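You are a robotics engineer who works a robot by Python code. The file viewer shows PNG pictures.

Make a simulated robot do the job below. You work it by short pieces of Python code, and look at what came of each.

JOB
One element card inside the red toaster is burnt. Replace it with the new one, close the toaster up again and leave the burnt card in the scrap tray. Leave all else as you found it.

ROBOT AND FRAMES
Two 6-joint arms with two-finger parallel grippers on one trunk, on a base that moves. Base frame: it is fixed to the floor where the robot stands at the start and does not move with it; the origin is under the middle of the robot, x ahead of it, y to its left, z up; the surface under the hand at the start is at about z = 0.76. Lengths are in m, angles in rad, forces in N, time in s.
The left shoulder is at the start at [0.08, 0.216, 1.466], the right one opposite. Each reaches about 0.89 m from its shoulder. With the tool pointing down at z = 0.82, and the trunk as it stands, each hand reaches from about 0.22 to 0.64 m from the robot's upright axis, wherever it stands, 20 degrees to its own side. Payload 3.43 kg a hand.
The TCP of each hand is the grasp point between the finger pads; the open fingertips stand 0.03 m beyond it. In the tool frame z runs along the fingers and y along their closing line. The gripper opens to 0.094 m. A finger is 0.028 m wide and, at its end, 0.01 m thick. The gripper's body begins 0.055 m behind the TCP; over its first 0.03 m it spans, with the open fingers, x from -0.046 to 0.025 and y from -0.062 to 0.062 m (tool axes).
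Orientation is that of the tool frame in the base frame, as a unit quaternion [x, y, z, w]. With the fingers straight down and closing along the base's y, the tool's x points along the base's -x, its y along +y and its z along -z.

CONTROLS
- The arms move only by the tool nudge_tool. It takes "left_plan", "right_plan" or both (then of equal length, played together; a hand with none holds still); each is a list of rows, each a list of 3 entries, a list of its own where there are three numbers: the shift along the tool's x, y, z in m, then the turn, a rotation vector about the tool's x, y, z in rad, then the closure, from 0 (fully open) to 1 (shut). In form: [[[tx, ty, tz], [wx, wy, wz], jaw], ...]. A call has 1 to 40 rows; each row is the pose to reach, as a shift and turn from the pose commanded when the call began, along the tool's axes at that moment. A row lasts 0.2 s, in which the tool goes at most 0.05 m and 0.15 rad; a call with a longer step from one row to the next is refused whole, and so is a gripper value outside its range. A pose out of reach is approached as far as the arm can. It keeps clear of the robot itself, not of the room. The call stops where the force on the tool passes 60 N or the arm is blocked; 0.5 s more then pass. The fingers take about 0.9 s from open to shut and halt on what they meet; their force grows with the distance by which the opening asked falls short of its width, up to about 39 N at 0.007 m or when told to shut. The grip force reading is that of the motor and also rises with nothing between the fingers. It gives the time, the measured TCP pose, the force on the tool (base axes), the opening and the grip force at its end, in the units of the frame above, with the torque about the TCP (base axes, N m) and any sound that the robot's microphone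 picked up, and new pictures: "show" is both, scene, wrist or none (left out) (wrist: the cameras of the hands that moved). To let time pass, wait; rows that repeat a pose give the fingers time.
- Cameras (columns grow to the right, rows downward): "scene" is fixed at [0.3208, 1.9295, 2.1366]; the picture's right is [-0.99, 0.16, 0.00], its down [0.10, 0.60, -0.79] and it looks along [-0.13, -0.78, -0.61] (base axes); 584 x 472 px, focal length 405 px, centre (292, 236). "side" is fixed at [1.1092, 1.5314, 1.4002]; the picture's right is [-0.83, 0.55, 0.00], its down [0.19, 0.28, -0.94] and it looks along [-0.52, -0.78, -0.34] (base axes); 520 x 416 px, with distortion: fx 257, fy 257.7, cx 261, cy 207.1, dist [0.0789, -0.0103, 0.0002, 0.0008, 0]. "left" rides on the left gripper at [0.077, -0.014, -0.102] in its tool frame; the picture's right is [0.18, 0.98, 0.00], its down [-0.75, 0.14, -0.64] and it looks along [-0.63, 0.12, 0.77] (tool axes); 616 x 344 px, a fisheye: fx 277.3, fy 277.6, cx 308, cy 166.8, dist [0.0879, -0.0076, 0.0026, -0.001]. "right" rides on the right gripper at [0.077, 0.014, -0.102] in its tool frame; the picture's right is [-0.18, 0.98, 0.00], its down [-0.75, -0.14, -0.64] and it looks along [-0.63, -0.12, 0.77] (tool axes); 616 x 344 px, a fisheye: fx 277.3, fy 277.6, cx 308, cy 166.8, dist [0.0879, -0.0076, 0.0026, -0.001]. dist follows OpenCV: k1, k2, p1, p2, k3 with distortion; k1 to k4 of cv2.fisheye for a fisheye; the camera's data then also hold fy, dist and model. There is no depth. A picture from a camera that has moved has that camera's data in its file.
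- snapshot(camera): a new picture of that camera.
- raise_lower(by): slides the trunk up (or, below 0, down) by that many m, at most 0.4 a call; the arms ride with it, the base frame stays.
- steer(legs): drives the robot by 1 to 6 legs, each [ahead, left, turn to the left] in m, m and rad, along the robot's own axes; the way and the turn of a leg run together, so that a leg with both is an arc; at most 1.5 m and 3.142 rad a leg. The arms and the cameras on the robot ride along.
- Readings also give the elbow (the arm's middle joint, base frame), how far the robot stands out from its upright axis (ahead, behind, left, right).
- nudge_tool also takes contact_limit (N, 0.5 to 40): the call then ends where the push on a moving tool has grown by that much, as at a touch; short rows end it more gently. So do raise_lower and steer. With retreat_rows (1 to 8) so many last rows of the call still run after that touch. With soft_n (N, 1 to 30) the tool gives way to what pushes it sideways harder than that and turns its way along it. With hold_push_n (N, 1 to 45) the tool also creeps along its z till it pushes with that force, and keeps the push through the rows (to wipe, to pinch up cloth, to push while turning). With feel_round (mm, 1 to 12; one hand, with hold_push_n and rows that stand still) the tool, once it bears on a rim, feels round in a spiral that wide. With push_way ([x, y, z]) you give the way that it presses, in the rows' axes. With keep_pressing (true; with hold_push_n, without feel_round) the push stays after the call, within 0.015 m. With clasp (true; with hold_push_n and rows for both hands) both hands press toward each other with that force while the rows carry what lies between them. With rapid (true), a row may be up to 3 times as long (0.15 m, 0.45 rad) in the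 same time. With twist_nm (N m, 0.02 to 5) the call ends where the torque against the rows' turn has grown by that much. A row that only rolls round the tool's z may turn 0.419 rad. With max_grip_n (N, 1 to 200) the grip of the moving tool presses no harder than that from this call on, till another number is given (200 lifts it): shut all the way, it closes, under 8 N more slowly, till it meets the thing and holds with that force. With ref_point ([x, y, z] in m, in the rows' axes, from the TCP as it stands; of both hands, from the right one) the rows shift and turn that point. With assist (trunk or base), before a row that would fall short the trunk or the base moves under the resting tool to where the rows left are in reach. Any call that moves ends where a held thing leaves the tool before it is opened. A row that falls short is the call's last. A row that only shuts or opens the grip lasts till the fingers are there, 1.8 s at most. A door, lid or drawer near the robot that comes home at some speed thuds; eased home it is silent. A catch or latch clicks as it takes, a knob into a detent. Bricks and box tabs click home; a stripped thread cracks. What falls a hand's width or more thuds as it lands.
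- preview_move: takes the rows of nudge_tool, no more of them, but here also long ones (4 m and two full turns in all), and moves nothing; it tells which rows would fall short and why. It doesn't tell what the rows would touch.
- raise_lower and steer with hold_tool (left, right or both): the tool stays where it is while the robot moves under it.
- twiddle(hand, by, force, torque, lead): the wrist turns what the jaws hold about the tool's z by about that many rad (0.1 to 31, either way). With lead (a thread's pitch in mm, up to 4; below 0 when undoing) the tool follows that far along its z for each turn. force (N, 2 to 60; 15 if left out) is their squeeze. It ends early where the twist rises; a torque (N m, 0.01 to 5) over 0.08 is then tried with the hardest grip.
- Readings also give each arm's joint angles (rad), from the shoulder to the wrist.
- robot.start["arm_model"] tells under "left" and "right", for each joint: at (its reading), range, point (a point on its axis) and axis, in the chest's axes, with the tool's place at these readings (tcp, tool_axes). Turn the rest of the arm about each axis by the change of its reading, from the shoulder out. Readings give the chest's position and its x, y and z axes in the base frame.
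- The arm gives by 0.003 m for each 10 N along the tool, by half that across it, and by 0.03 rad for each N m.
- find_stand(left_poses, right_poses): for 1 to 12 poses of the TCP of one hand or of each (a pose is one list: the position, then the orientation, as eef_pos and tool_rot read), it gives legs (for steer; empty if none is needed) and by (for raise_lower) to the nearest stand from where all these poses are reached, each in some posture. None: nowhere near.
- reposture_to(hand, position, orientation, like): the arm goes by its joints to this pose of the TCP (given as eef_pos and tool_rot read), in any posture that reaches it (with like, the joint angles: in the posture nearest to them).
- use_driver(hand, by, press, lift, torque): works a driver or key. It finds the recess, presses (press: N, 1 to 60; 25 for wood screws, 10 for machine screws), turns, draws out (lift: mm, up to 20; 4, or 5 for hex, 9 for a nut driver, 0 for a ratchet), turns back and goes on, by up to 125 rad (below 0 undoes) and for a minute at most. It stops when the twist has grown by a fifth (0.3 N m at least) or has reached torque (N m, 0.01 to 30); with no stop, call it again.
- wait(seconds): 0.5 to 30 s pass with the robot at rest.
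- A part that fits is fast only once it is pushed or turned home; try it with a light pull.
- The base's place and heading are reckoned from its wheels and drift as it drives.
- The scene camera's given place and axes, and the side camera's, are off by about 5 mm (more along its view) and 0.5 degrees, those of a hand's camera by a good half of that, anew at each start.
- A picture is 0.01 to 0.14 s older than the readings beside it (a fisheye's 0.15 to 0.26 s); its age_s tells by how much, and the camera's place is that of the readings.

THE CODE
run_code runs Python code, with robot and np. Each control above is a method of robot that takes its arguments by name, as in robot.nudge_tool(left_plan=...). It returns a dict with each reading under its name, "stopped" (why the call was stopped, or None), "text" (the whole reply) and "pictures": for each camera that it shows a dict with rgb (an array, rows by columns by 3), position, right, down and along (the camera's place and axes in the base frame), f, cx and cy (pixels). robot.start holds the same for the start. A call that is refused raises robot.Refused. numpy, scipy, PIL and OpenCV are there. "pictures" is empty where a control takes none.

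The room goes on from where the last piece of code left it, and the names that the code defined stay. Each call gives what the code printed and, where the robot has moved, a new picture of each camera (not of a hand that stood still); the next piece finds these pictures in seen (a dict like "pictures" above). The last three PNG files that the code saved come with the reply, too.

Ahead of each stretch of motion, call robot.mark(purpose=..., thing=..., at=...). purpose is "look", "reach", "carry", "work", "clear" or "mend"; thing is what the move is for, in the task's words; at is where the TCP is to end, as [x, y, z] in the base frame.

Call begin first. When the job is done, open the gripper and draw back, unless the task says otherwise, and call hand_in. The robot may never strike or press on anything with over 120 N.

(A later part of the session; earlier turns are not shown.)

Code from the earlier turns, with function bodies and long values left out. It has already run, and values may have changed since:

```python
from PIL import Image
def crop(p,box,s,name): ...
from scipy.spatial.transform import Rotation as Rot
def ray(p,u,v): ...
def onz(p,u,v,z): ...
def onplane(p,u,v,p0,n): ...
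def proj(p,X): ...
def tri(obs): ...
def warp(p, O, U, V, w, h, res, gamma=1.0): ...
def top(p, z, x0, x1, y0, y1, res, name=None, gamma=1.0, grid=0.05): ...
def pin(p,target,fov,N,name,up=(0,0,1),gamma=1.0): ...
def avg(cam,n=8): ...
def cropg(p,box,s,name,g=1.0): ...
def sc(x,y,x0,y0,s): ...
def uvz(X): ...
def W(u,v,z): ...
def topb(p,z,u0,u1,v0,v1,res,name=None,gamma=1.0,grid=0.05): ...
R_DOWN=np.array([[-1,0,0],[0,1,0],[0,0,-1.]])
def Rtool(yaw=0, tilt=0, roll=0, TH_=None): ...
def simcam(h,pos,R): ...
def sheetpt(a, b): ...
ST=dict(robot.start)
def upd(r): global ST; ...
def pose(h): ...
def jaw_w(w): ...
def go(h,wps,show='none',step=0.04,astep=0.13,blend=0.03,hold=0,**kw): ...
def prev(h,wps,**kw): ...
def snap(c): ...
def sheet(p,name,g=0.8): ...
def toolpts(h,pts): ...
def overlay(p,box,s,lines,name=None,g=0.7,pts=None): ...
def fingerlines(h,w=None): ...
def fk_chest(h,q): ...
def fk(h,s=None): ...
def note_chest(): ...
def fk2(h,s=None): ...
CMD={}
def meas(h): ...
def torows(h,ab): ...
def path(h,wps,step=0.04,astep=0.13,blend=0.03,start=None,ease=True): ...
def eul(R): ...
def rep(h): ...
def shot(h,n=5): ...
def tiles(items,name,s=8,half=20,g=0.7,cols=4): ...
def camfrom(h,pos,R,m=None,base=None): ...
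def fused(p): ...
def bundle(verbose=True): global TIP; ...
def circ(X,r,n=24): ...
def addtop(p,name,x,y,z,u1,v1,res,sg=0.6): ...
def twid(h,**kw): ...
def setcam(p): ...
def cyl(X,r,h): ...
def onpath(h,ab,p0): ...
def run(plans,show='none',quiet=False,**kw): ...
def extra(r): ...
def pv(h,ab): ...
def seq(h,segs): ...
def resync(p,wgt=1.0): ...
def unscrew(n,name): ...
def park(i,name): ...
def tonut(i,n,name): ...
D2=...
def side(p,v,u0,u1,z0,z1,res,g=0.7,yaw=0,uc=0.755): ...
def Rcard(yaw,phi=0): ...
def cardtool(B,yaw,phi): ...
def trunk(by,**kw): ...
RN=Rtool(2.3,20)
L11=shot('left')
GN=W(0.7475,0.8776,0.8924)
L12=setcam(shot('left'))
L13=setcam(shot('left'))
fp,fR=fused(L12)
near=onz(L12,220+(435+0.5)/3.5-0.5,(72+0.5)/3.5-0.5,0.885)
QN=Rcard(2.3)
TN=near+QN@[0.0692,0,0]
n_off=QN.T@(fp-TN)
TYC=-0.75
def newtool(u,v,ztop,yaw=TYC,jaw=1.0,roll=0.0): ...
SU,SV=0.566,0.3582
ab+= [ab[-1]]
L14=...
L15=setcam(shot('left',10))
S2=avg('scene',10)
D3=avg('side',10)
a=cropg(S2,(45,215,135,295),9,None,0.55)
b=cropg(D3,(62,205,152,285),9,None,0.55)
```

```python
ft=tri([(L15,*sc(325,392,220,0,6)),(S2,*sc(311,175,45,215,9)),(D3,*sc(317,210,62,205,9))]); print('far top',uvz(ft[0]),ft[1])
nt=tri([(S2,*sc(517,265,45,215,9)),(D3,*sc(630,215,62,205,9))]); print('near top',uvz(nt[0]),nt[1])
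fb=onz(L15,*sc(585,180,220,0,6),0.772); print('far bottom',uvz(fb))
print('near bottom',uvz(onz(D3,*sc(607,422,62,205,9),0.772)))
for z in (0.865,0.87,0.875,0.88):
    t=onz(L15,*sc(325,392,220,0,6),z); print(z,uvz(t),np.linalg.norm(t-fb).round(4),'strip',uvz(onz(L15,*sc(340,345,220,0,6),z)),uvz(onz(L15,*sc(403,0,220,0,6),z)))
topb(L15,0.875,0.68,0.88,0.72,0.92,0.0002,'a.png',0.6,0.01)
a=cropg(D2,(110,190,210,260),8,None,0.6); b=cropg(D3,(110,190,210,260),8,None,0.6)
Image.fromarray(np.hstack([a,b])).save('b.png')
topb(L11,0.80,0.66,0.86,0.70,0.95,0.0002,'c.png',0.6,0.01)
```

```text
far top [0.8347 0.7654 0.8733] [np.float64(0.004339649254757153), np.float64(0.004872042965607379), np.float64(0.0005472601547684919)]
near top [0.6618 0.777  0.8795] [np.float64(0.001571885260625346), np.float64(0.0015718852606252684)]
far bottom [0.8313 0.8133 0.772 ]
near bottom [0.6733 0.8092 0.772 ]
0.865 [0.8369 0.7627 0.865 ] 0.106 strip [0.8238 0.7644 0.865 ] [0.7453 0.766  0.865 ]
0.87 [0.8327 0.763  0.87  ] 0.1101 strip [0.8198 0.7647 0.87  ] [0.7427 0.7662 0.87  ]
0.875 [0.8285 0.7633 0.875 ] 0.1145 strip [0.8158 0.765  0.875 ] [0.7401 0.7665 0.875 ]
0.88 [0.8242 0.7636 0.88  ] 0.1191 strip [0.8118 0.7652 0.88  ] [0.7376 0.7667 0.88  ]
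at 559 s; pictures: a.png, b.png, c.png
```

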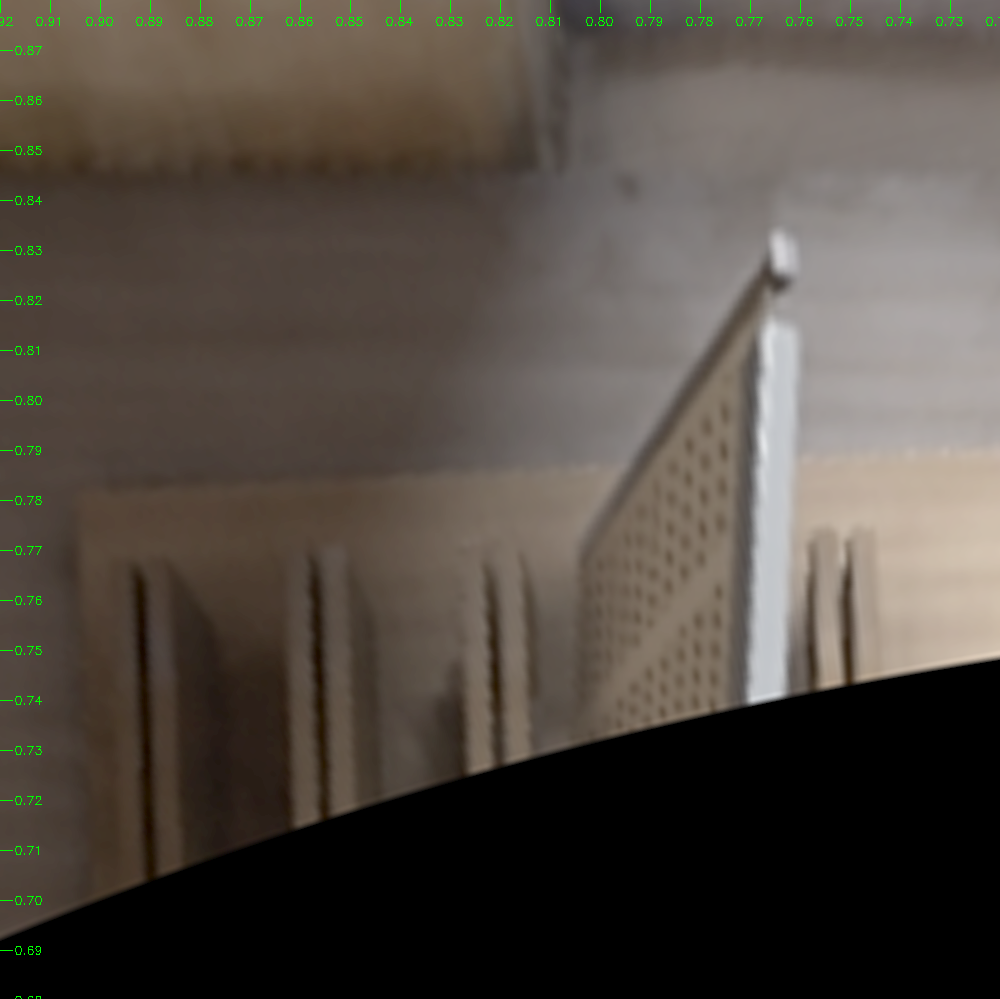

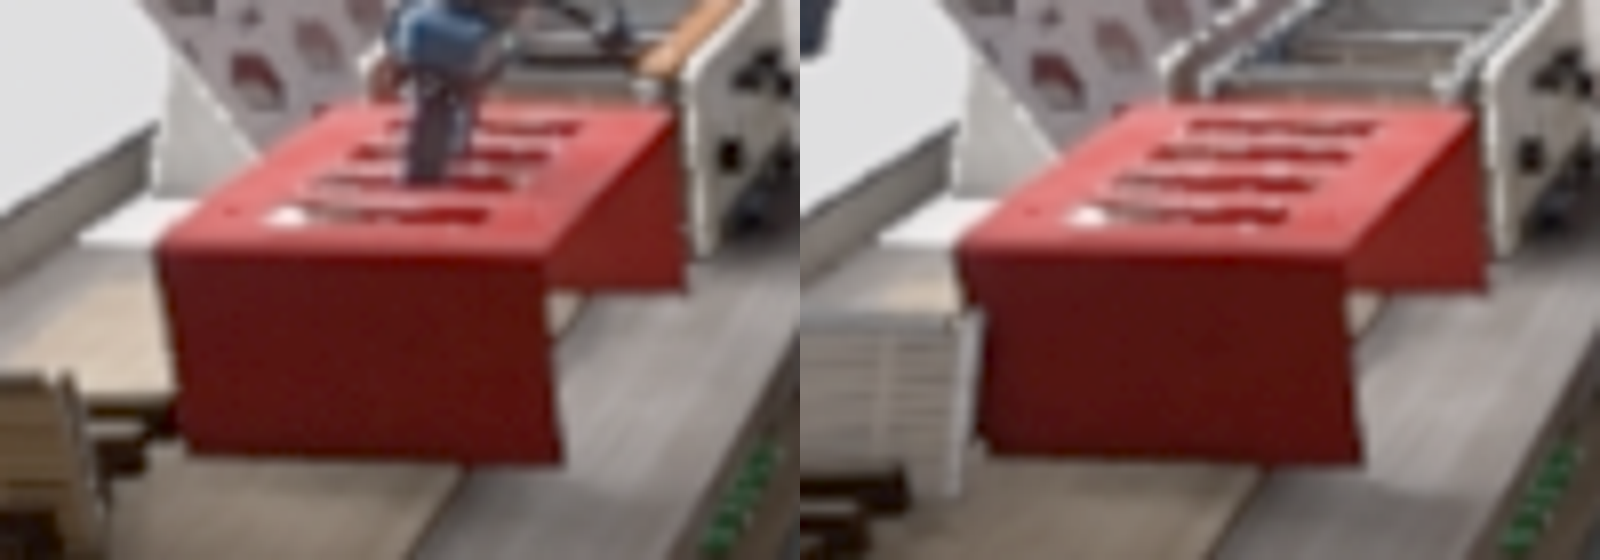

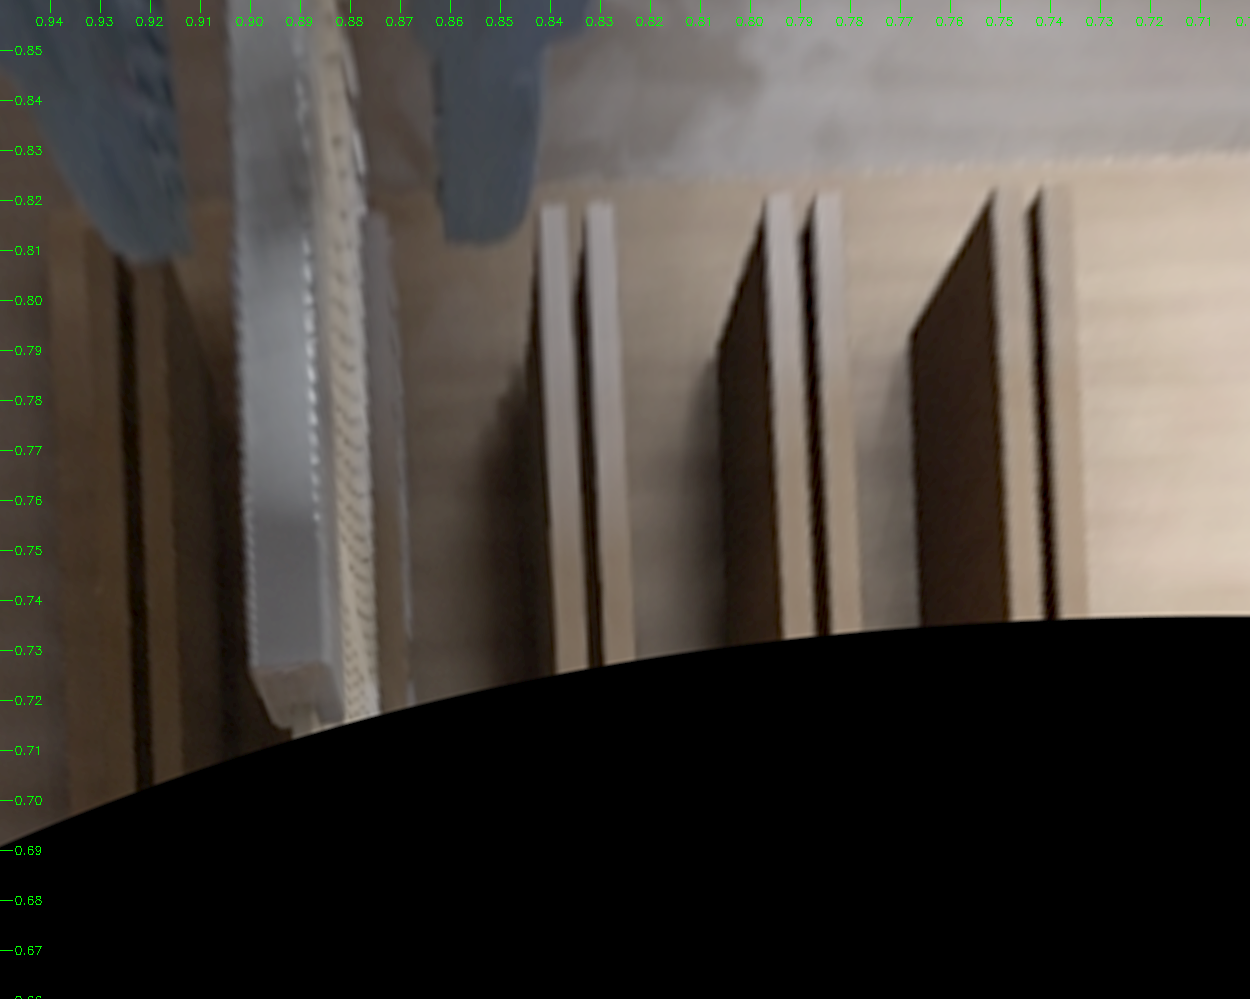

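```python
def Rin(Q,tilt): return Q@Rot.from_euler('y',-tilt,degrees=True).as_matrix()@R_DOWN
QL=Rcard(-1.3,24.5); print('card up',uvz(QL[:,2]))
TL=W(0.748,0.7663,0.8735)
GL=TL+QL@[-0.002,0,0.008]; RL=Rin(QL,8)
hov=GL+QL[:,2]*0.032+[0,0,0.115]
ab=path('left',[(hov,RL,jaw_w(0.036))],step=0.03,astep=0.1); ab+=[ab[-1]]*2
if pv('left',ab):
    robot.mark(purpose='mend',thing='new element card, fallen between the racks',at=GL.tolist())
    run({'left':ab})
    L16=shot('left'); resync(L16,0.6); setcam(L16)
    trunk(-0.115)
    L17=shot('left'); resync(L17,0.6); setcam(L17)
    a=topb(L16,0.8735,0.65,0.86,0.72,0.84,0.0002,None,0.6,0.01); b=topb(L17,0.8735,0.65,0.86,0.72,0.84,0.0002,None,0.6,0.01)
    Image.fromarray(np.hstack([a,b])).save('a.png')
    cropg(avg('side',6),(70,170,190,280),8,'b.png',0.6)
```

```text
card up [-0.0094 -0.4146  0.91  ]
preview 8 every row is in reach
t 560.4 stopped: None
left cmd [0.7456 0.7498 1.0249] [-4.64  7.28 24.71] | eef-cmd mm [-0.9  1.1  0.5] [-4.18  7.38 24.66] | fk-cmd [-0.4  0.7 -0.7] [-4.27  7.35 24.63]
    F [-0.1  0.4  0.5] M [ 0.   -0.02  0.  ] w 0.0359 g 0.1 q [-0.054, 0.784, 0.0, 0.822, -0.429, -1.477, 0.019] chest z 1.4652
   cam-cmd mm [-1.  -0.3 -0.5]
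resync [-0.7  0.7 -0.3]
t 562.3 stopped: None
dz -0.113
left cmd [0.7452 0.7502 0.9117] [-4.64  7.28 24.71] | eef-cmd mm [-0.5  0.6 -1.3] [-4.18  7.42 24.56] | fk-cmd [ 0.2  0.3 -2.1] [-4.31  7.37 24.62]
    F [-0.6  0.1  0.2] M [-0.02  0.01  0.  ] w 0.0359 g 0.1 q [-0.054, 0.785, 0.0, 0.815, -0.429, -1.471, 0.021] chest z 1.3522
right cmd [ 0.4452 -0.075   0.8265] [-90.7  -0.    0. ] | eef-cmd mm [ 0.3  0.4 -1.8] [-90.68  -0.05   0.67] | fk-cmd [ 0.9  0.2 -2.1] [-90.66   0.01   0.72]
    F [0.1 0.1 0.3] M [ 0.01 -0.04  0.  ] w 0.0402 g 0.0 q [0.808, 0.335, 0.0, 1.374, 0.009, -1.7, 0.777] chest z 1.3522
   cam-cmd mm [-1.1 -0.7 -1.4]
resync [-0.3  0.2 -1.7]
at 562 s; pictures: scene, right, left, side, a.png, b.png
```

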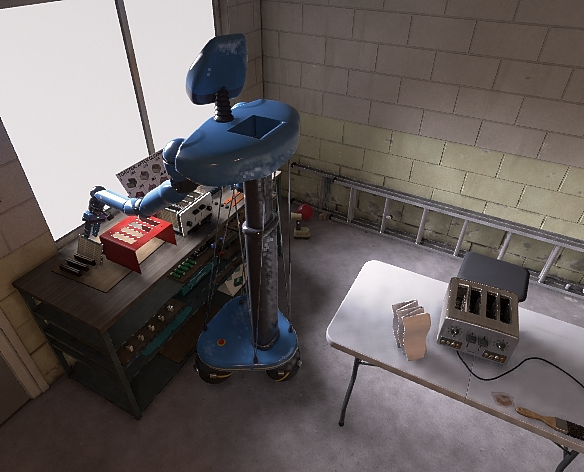

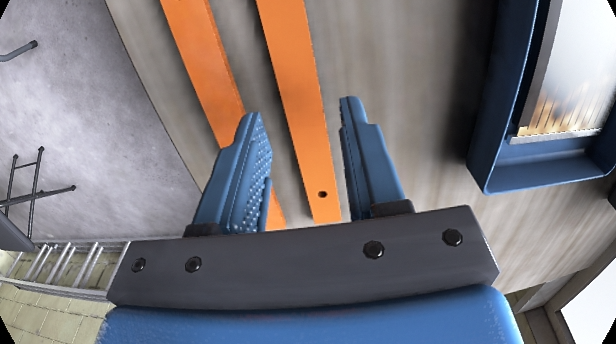

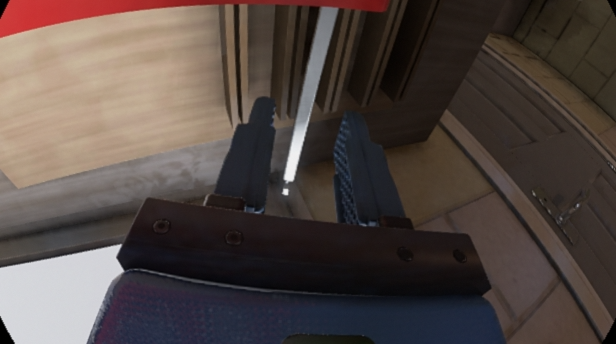

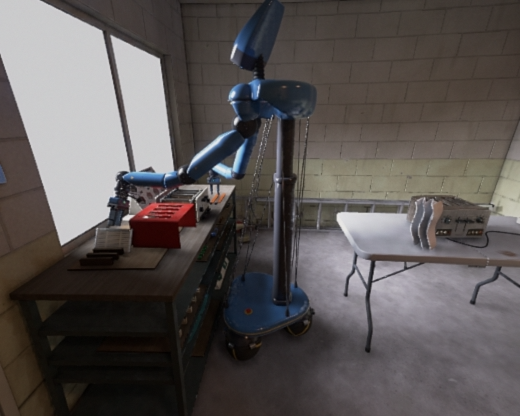

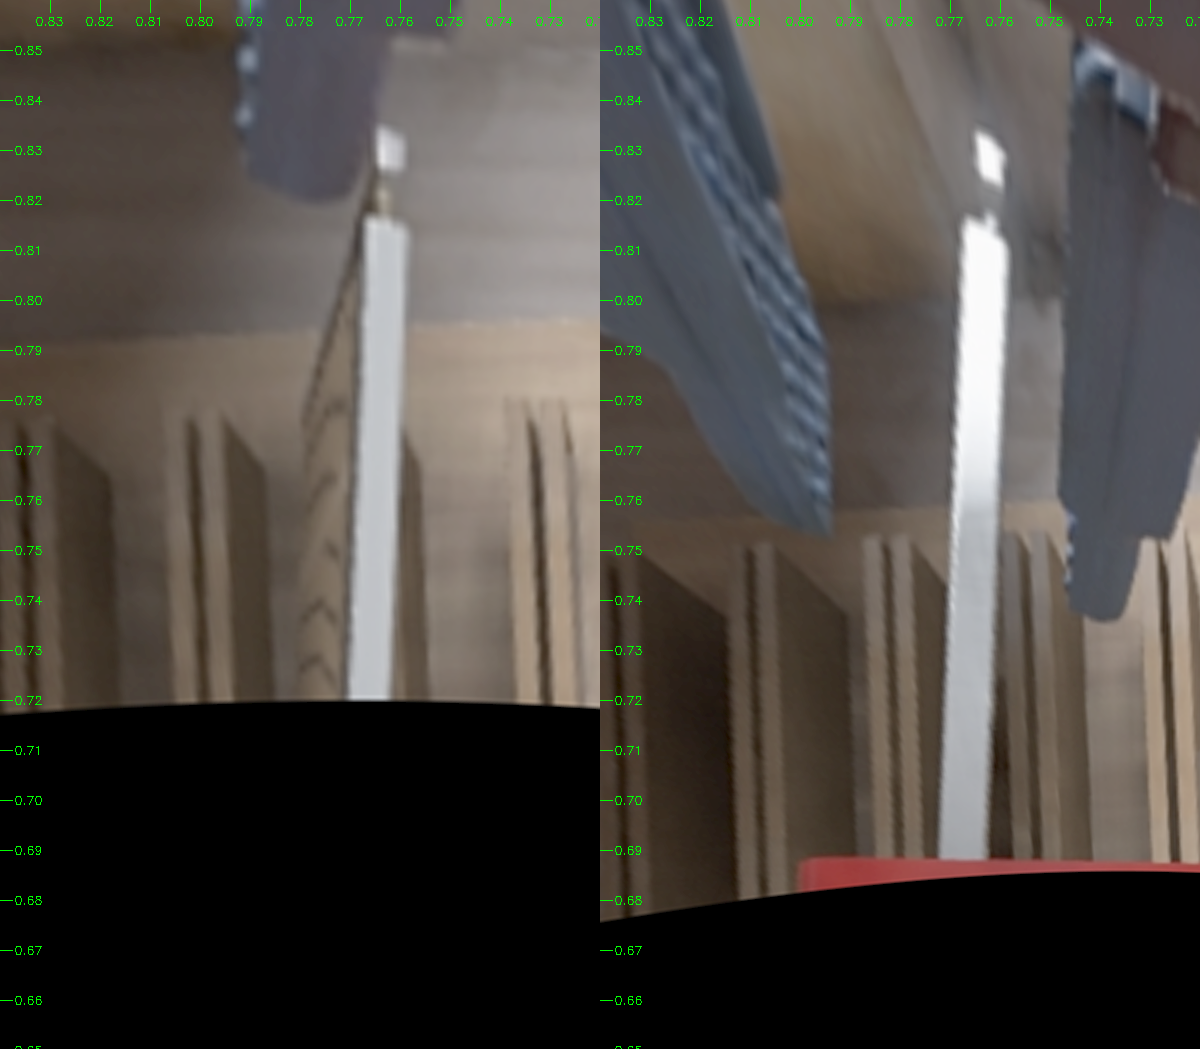

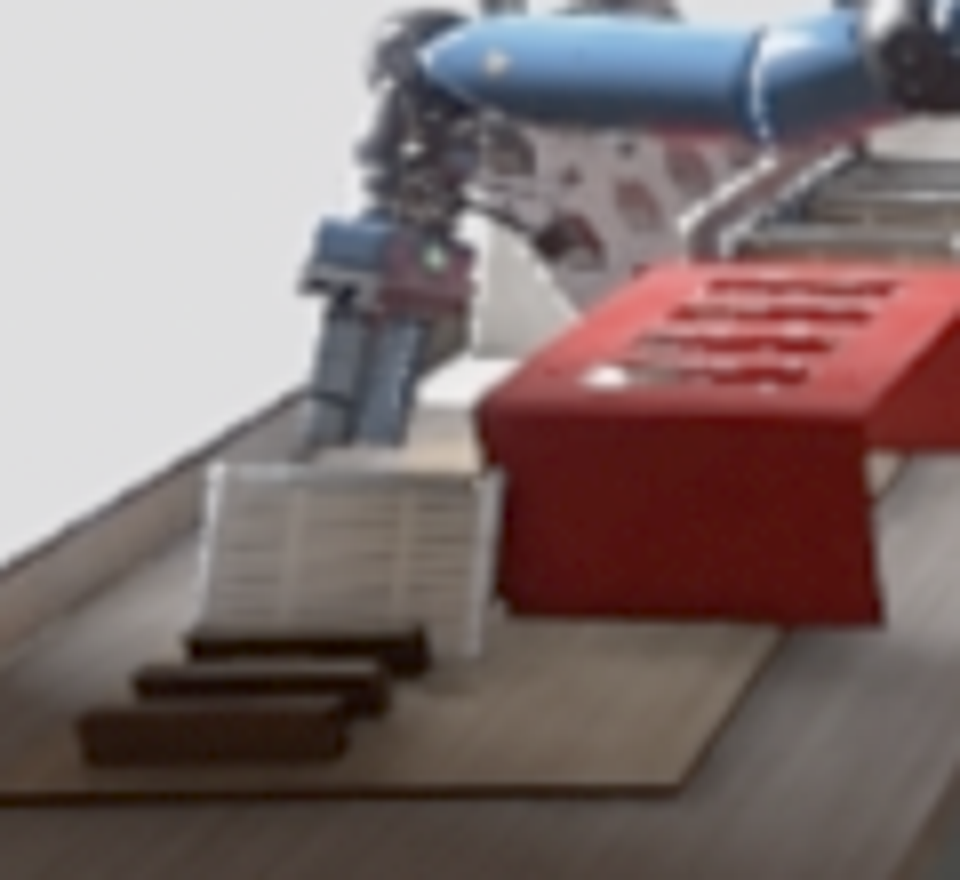

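```python
QL=Rcard(-1.95,26.5); TL=W(0.7462,0.7653,0.8735)
GL=TL+QL@[-0.002,0,0.008]; RL=Rin(QL,8); jl=jaw_w(0.03)
ab=path('left',[(GL+0.022*QL[:,2],RL,jl),(GL,RL,jl)],step=0.008,blend=0.005)
if pv('left',ab):
    run({'left':ab},contact_limit=3)
    if not ST['stopped']:
        L18=shot('left'); resync(L18,0.4); setcam(L18)
        run({'left':[(GL,RL,1.0)]},max_grip_n=35)
        L19=setcam(shot('left'))
        Image.fromarray(np.hstack([cropg(L18,(220,0,420,240),3.5,None,0.6),cropg(L19,(220,0,420,240),3.5,None,0.6)])).save('a.png')
        a=topb(L18,0.8735,0.65,0.86,0.72,0.84,0.0002,None,0.6,0.01); b=topb(L19,0.8735,0.65,0.86,0.72,0.84,0.0002,None,0.6,0.01)
        Image.fromarray(np.hstack([a,b])).save('b.png')
```

```text
preview 6 every row is in reach
t 564.2 stopped: None
left cmd [0.7441 0.7618 0.8807] [-5.54  7.15 26.72] | eef-cmd mm [ 0.3  0.3 -1.1] [-5.48  7.41 26.62] | fk-cmd [ 0.4  0.6 -1.7] [-5.48  7.27 26.63]
    F [-0.1  0.3  0.4] M [ 0.03 -0.02 -0.01] w 0.0302 g 0.1 q [-0.044, 0.796, 0.0, 0.688, -0.469, -1.356, 0.049] chest z 1.3521
   cam-cmd mm [ 1.   0.4 -1.3]
resync [ 0.6  0.5 -1.4]
t 565.5 stopped: None
left cmd [0.7441 0.7618 0.8807] [-5.54  7.15 26.72] | eef-cmd mm [-0.1  0.2 -0.1] [-5.45  7.26 26.69] | fk-cmd [1.4 0.  0.1] [-5.49  7.34 26.64]
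    F [0.3 0.9 0.8] M [ 0.    0.   -0.03] w 0.0069 g 34.3 q [-0.045, 0.799, 0.0, 0.688, -0.469, -1.358, 0.049] chest z 1.3521
   cam-cmd mm [-0.5  0.2  0.1]
at 565 s; pictures: scene, left, side, a.png, b.png
```

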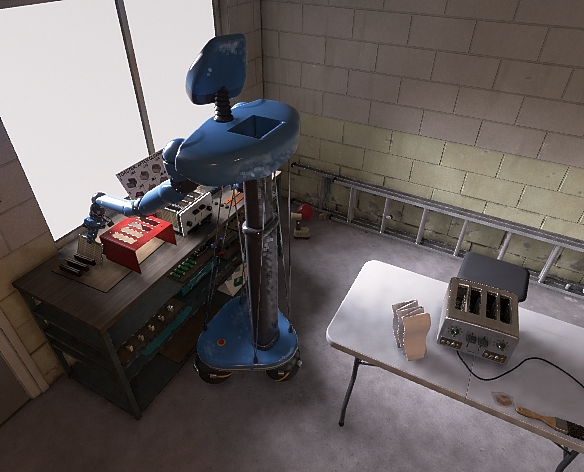

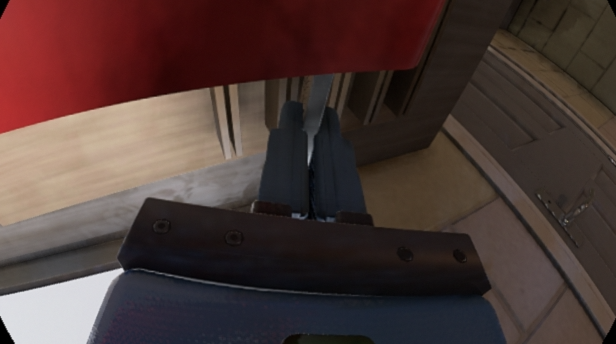

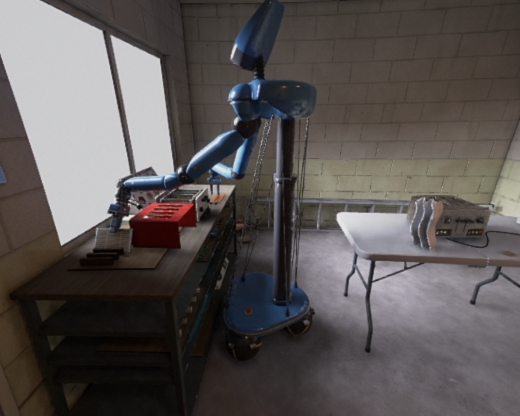

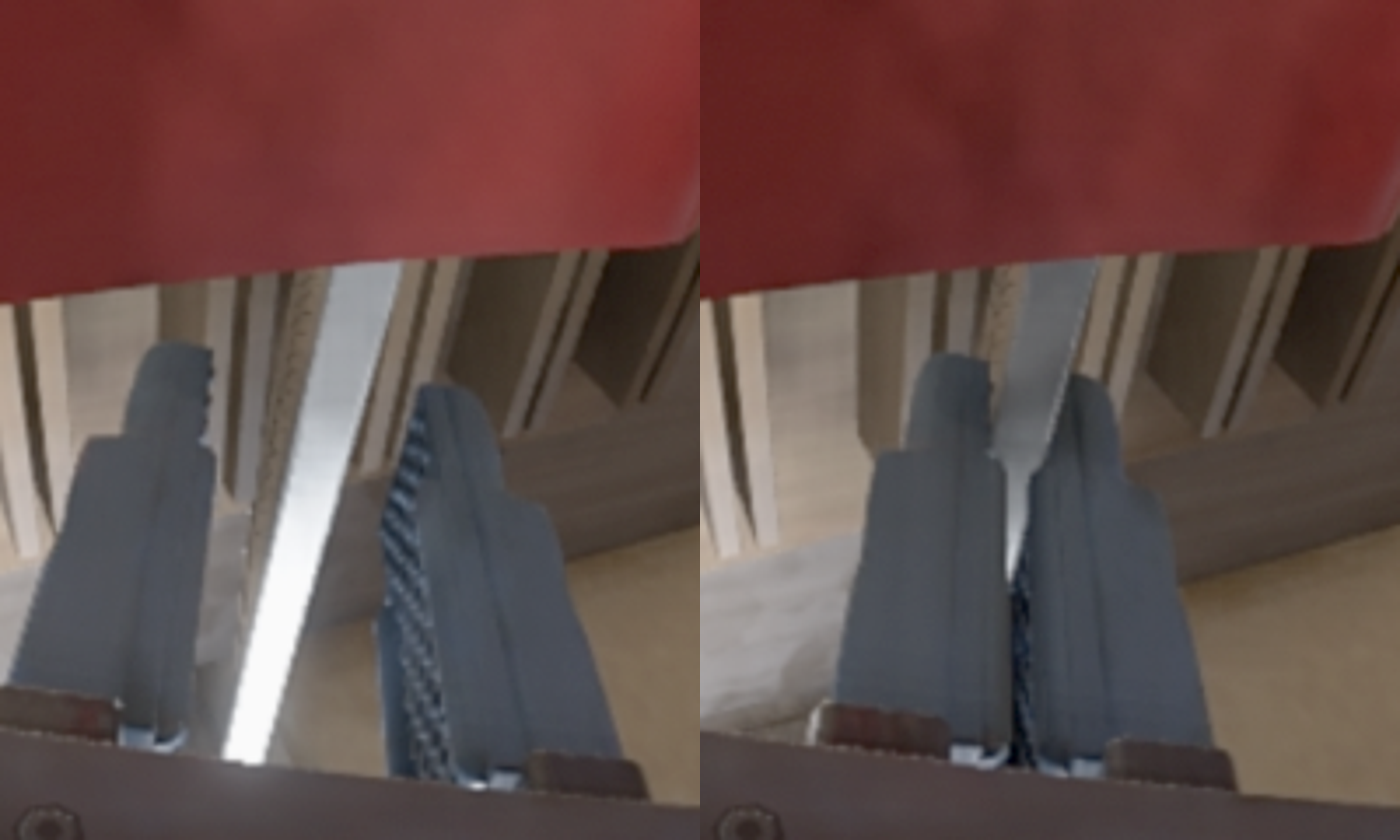

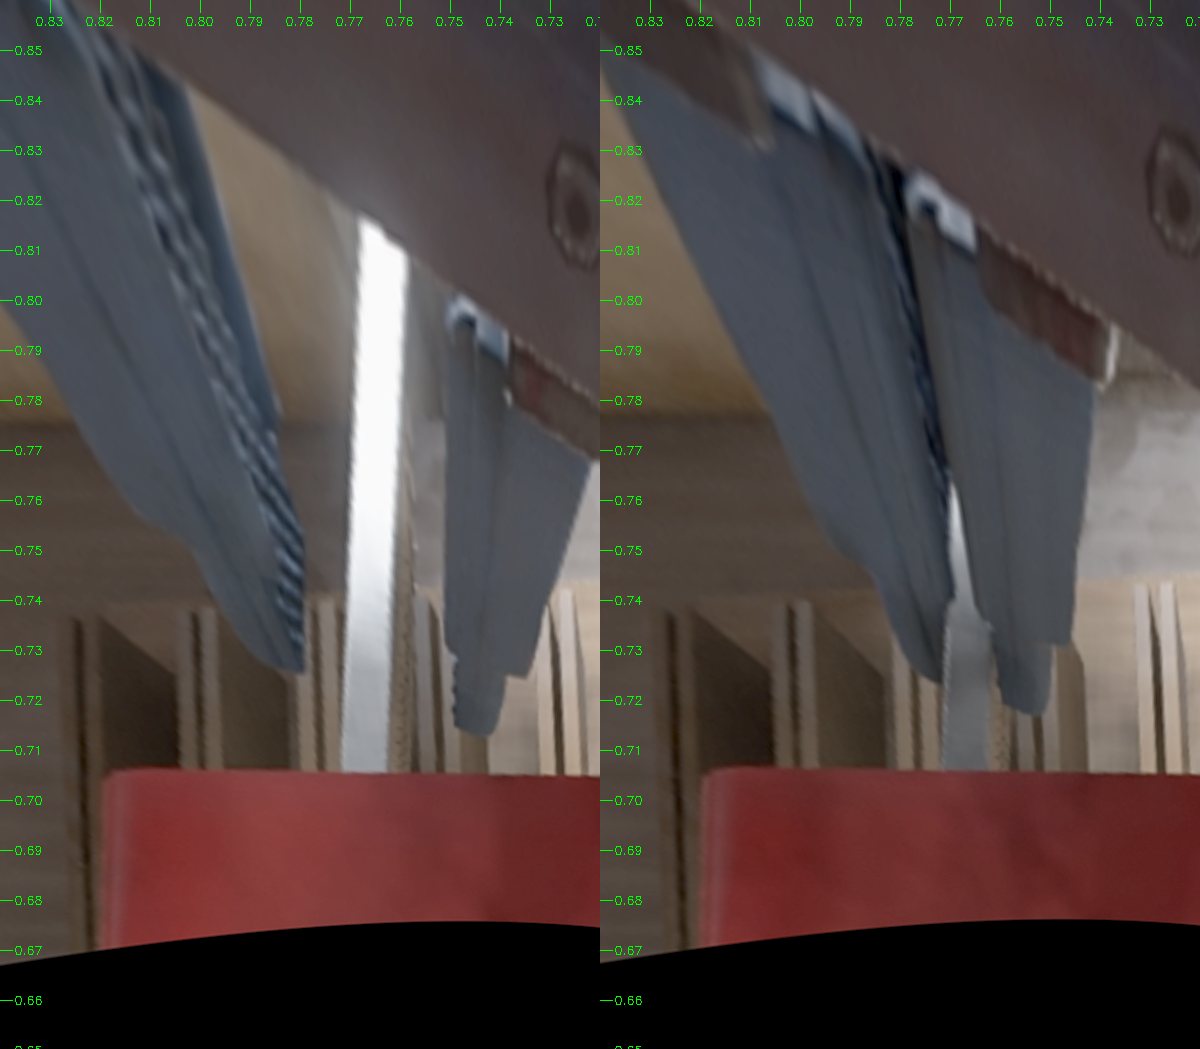

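```python
fp,fR=fused(L19)
l_off=QL.T@(fp-TL); print(l_off); l_off[1]=0.0
l_R=QL.T@RL
def ntool(u,v,zb,yaw=TYC,lean=0.0,jaw=1.0):   # card bottom-edge centre
    Q=Rcard(yaw,lean); return (W(u,v,zb)+Q@(l_off+[0,0,0.113]), Q@l_R, jaw)
print('bottom now',uvz(TL-0.113*QL[:,2]))
ab=path('left',[ntool(0.7485,0.8135,0.777,-0.5,17),ntool(0.749,0.811,0.785,1,7),ntool(0.747,0.811,0.80,1,0)],step=0.012,astep=0.06,blend=0.004)
if pv('left',ab):
    robot.mark(purpose='mend',thing='new element card, lifted again from between the racks',at=(ab[-1][0]+[0,0,0.113]).tolist())
    run({'left':ab})
    L20=setcam(shot('left'))
    if not ST['stopped'] and ST['left_gripper_width']>0.005:
        trunk(0.113)
        L21=shot('left'); resync(L21,0.5); setcam(L21)
        Image.fromarray(np.hstack([cropg(L20,(220,0,420,240),3.5,None,0.6),cropg(L21,(220,0,420,240),3.5,None,0.6)])).save('a.png')
        D4=avg('side',8); cropg(D4,(70,160,190,280),8,'b.png',0.6)
```

```text
[-0.00153982  0.00014416  0.00803372]
bottom now [0.7479 0.8157 0.7724]
preview 9 every row is in reach
t 567.5 stopped: None
left cmd [0.7455 0.811  0.921 ] [ 1.  8. -0.] | eef-cmd mm [-0.8 -0.3 -0. ] [ 1.02  8.23 -0.14] | fk-cmd [-0.1 -0.2  1.3] [0.97 8.24 0.05]
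    F [-0.4 -0.3 -0.8] M [ 0.   -0.02  0.  ] w 0.0068 g 34.4 q [0.182, 0.826, 0.0, 0.834, 0.023, -1.518, -0.166] chest z 1.3521
   cam-cmd mm [-0.7 -1.2  0.7]
t 569.5 stopped: None
dz 0.1102
left cmd [0.7455 0.811  1.0312] [ 1.  8. -0.] | eef-cmd mm [-0.8 -0.5  3. ] [ 1.02  8.23 -0.14] | fk-cmd [-0.3 -0.2  3.2] [1.08 8.18 0.02]
    F [-0.6  0.  -0.2] M [-0.02 -0.03 -0.01] w 0.0068 g 34.4 q [0.182, 0.826, 0.0, 0.84, 0.023, -1.525, -0.164] chest z 1.4623
right cmd [ 0.4452 -0.075   0.9367] [-90.7  -0.    0. ] | eef-cmd mm [ 0.2 -0.3  0.8] [-90.68  -0.21   0.61] | fk-cmd [ 1.2 -0.1  1. ] [-90.66   0.01   0.72]
    F [ 0.8  0.7 -0.2] M [-0.01 -0.01  0.  ] w 0.0402 g 0.0 q [0.808, 0.337, 0.0, 1.381, 0.009, -1.709, 0.777] chest z 1.4623
   cam-cmd mm [-1.2 -0.5  3.3]
resync [-0.6 -0.3  3.2]
at 569 s; pictures: scene, right, left, side, a.png, b.png
```

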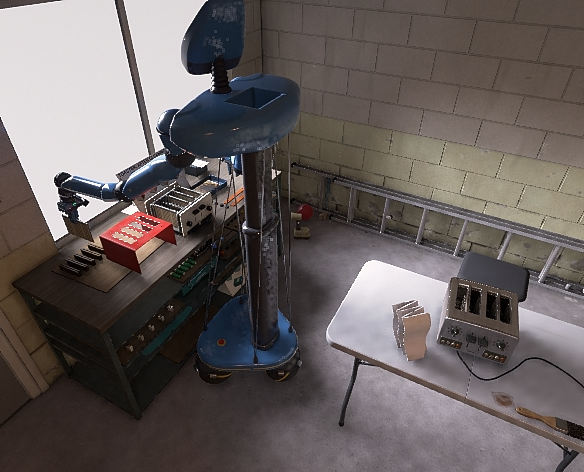

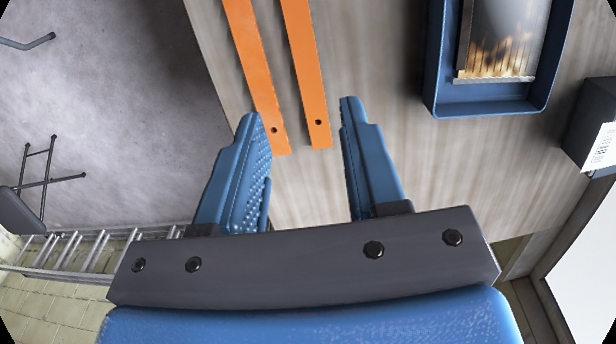

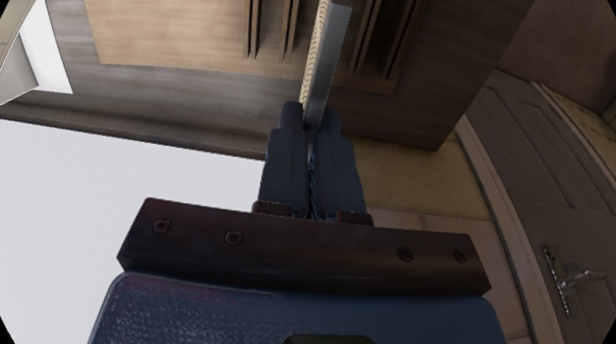

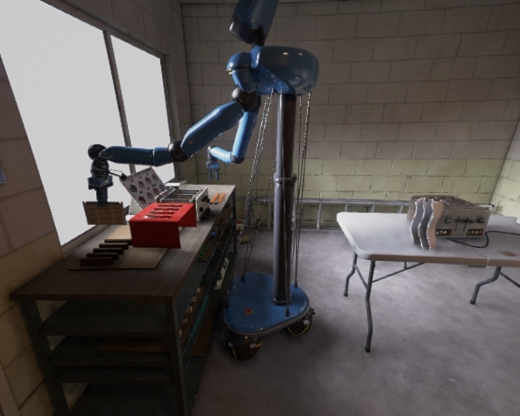

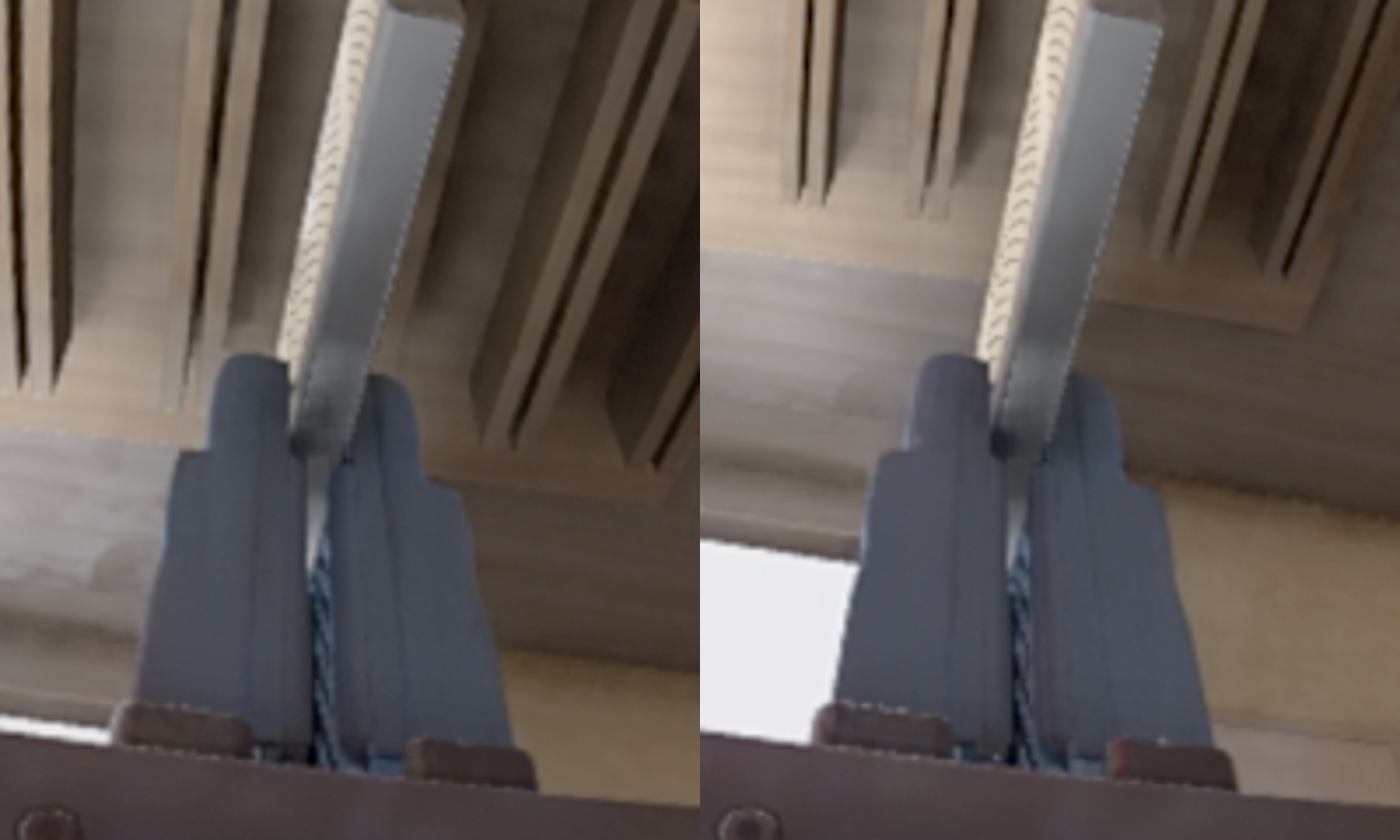

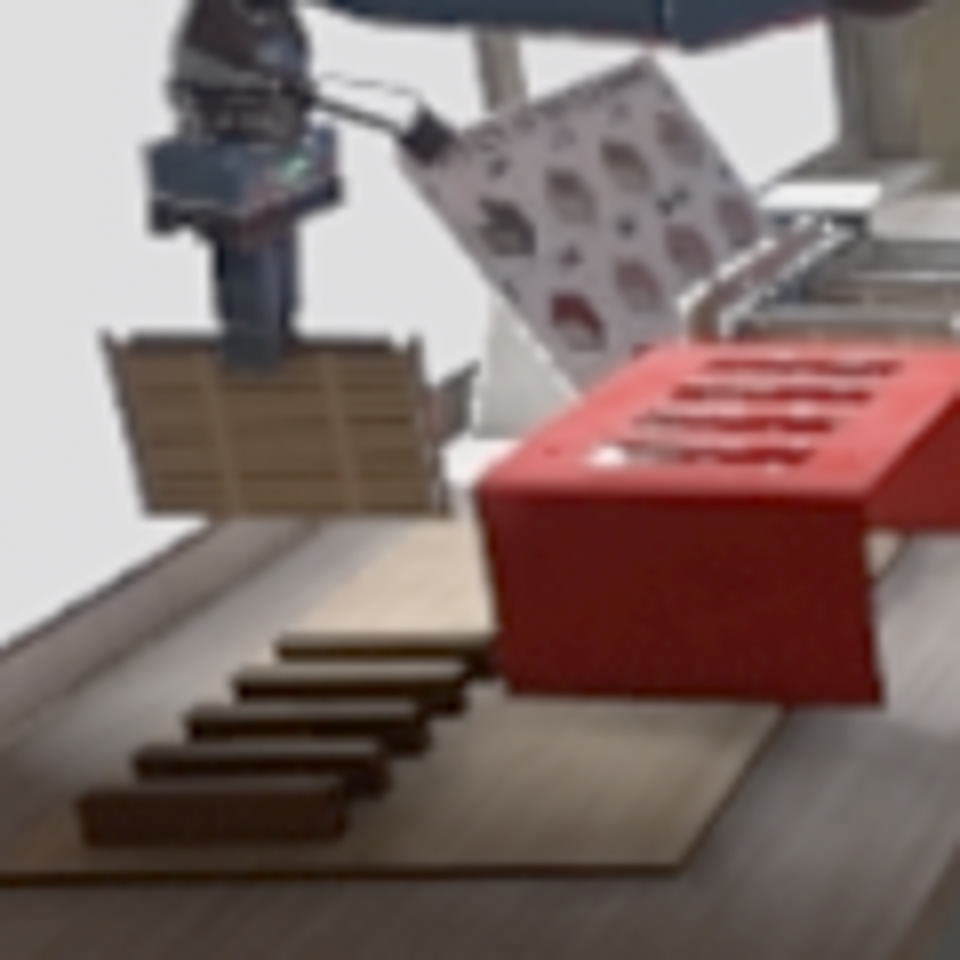

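```python
def inhand(p,px):
    fp,fR=fused(p); Q=fR@l_R.T; T=fp-Q@l_off
    X=onplane(p,*px,T,Q[:,2]); return Q.T@(X-T)
print('strip near end in card frame',inhand(L21,sc(422,15,220,0,3.5)))
ab=path('left',[ntool(0.735,0.805,0.948,1),ntool(0.69,0.60,0.95,0),ntool(0.60,0.41,0.95),ntool(SU,SV,0.945),ntool(SU,SV,0.93)],step=0.022,blend=0.012); ab+= [ab[-1]]
if pv('left',ab):
    robot.mark(purpose='carry',thing='new element card into the empty guides of the toaster',at=ntool(SU,SV,0.799)[0].tolist())
    run({'left':ab})
    if not ST['stopped']:
        L22=shot('left'); resync(L22,0.6); setcam(L22)
        topb(L22,0.912,0.50,0.70,0.20,0.46,0.0002,'a.png',0.7,0.01)
        cropg(L22,(220,0,420,240),3.5,'b.png',0.6)
```

```text
strip near end in card frame [-0.06885962 -0.0000247  -0.        ]
preview 27 every row is in reach
t 575.1 stopped: None
left cmd [0.5645 0.3582 1.051 ] [-0.75  8.   -0.  ] | eef-cmd mm [ 0.1 -0.7 -0.4] [-0.36  8.24  0.33] | fk-cmd [-0.3 -1.  -0.3] [-0.45  8.27  0.37]
    F [-0.3 -0.1 -0.9] M [-0.03 -0.02  0.  ] w 0.0068 g 34.5 q [-0.686, 0.583, 0.0, 1.335, -0.098, -1.808, 0.649] chest z 1.4624
   cam-cmd mm [-2.6 -1.7 -1.5]
resync [-0.7 -0.8 -0.5]
at 575 s; pictures: scene, left, side, a.png, b.png
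```

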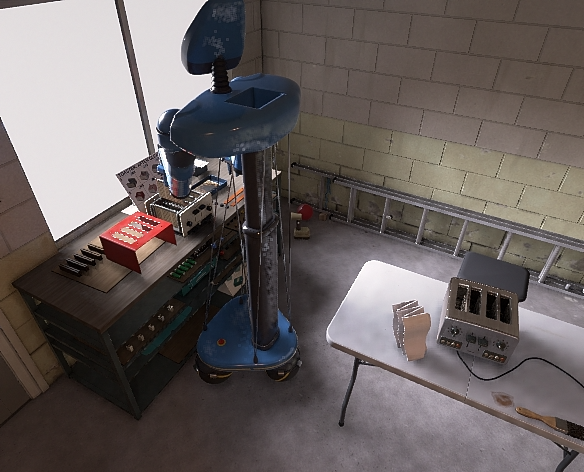

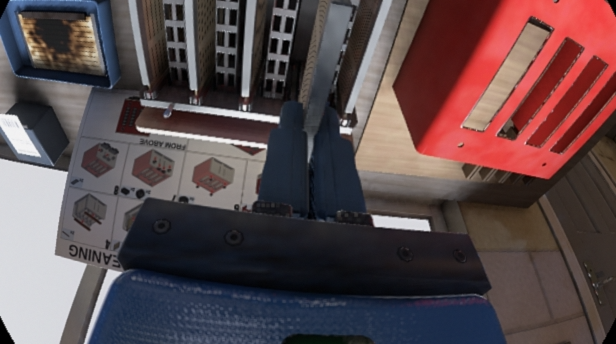

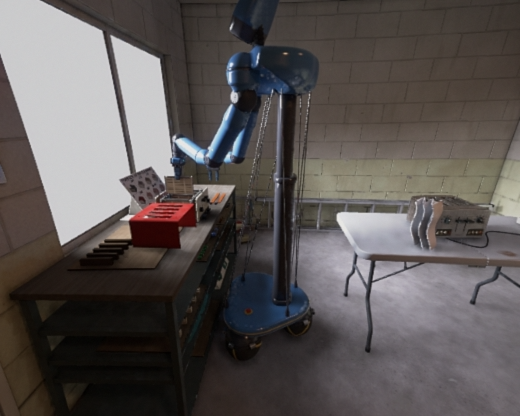

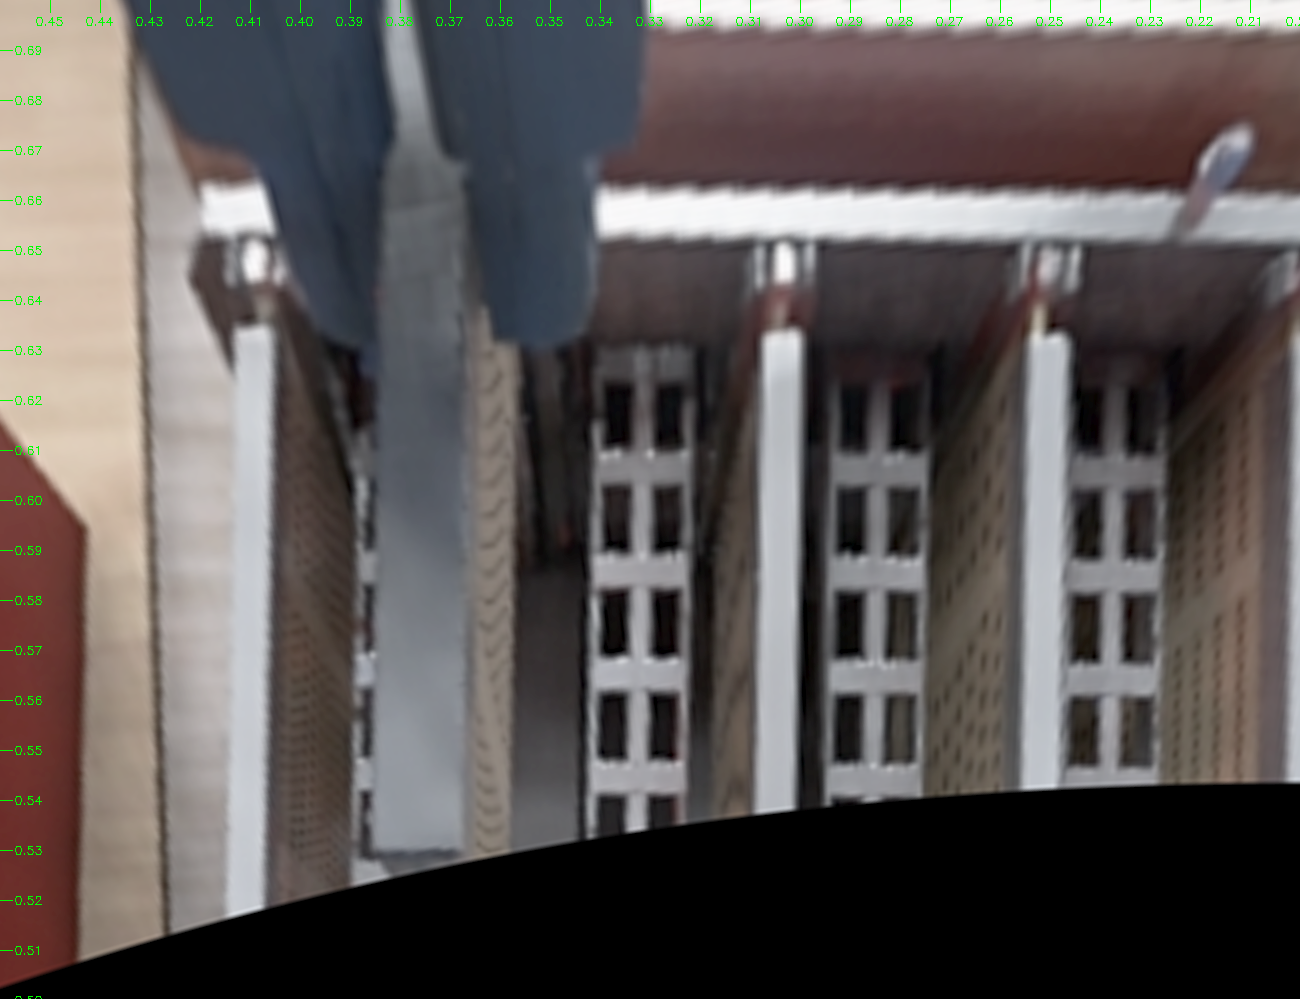

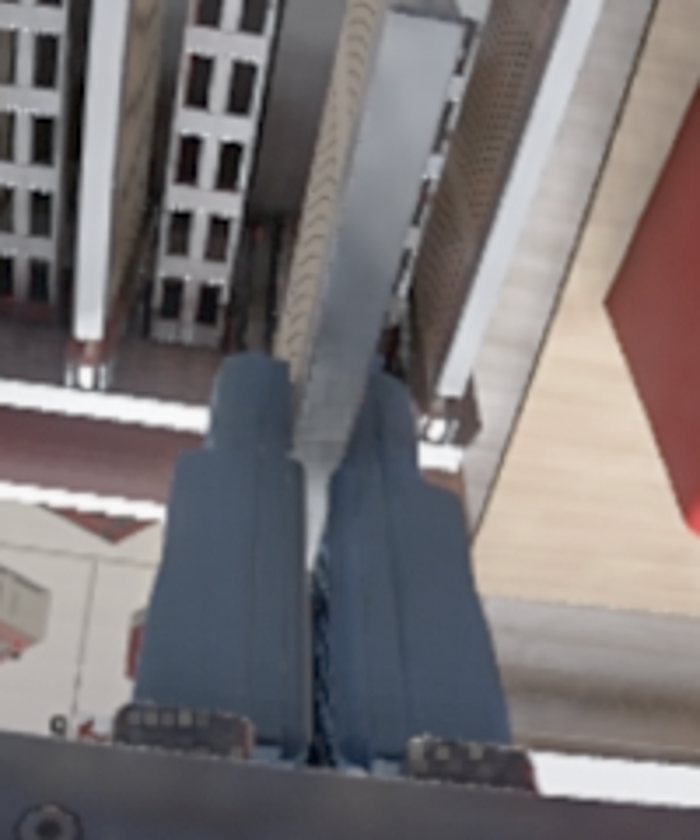

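```python
SU,SV=0.5663,0.3575
def ins(z): return ntool(SU,SV,z,-1.05,-0.25)
go('left',[ins(0.922),ins(0.885)],step=0.005,contact_limit=3)
L23=setcam(shot('left'))
if not ST['stopped']:
    go('left',[ins(0.792)],step=0.005,contact_limit=4)
    L24=setcam(shot('left'))
    p,R=CMD['left']; Q=R@l_R.T; print('card top',uvz(p-Q@l_off))
    topb(L24,0.912,0.46,0.70,0.20,0.46,0.0002,'a.png',0.7,0.01)
else:
    topb(L23,0.912,0.46,0.70,0.20,0.46,0.0002,'a.png',0.7,0.01)
```

```text
t 577.4 stopped: None
left cmd [0.5648 0.3581 1.006 ] [-1.01  8.   -0.25] | eef-cmd mm [0.5 0.1 0.4] [-0.81  8.34  0.03] | fk-cmd [0.7 0.5 0.9] [-0.77  8.35  0.04]
    F [-0.6  0.5 -0.2] M [0.07 0.   0.04] w 0.0068 g 34.4 q [-0.681, 0.557, 0.0, 1.239, -0.091, -1.681, 0.651] chest z 1.4629
   cam-cmd mm [-0.2 -2.3  0.9]
t 582.0 stopped: stopped in row 20 (left hand): the force on the tool changed by as much as was asked; the commanded pose now lies on the row's line, as far along as the tool got
left cmd [0.5648 0.3581 0.9193] [-1.01  8.   -0.25] | eef-cmd mm [ 1.   0.7 -0.3] [-0.7   8.24 -0.01] | fk-cmd [1.8 0.3 0.3] [-0.73  8.26 -0.08]
    F [ 0.3 -0.3  1.8] M [-0.    0.14  0.03] w 0.0068 g 34.4 q [-0.679, 0.571, 0.0, 0.941, -0.089, -1.398, 0.675] chest z 1.4628
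   cam-cmd mm [ 0.2 -1.   0.7]
card top [0.5663 0.358  0.9112]
at 582 s; pictures: scene, left, side, a.png
```

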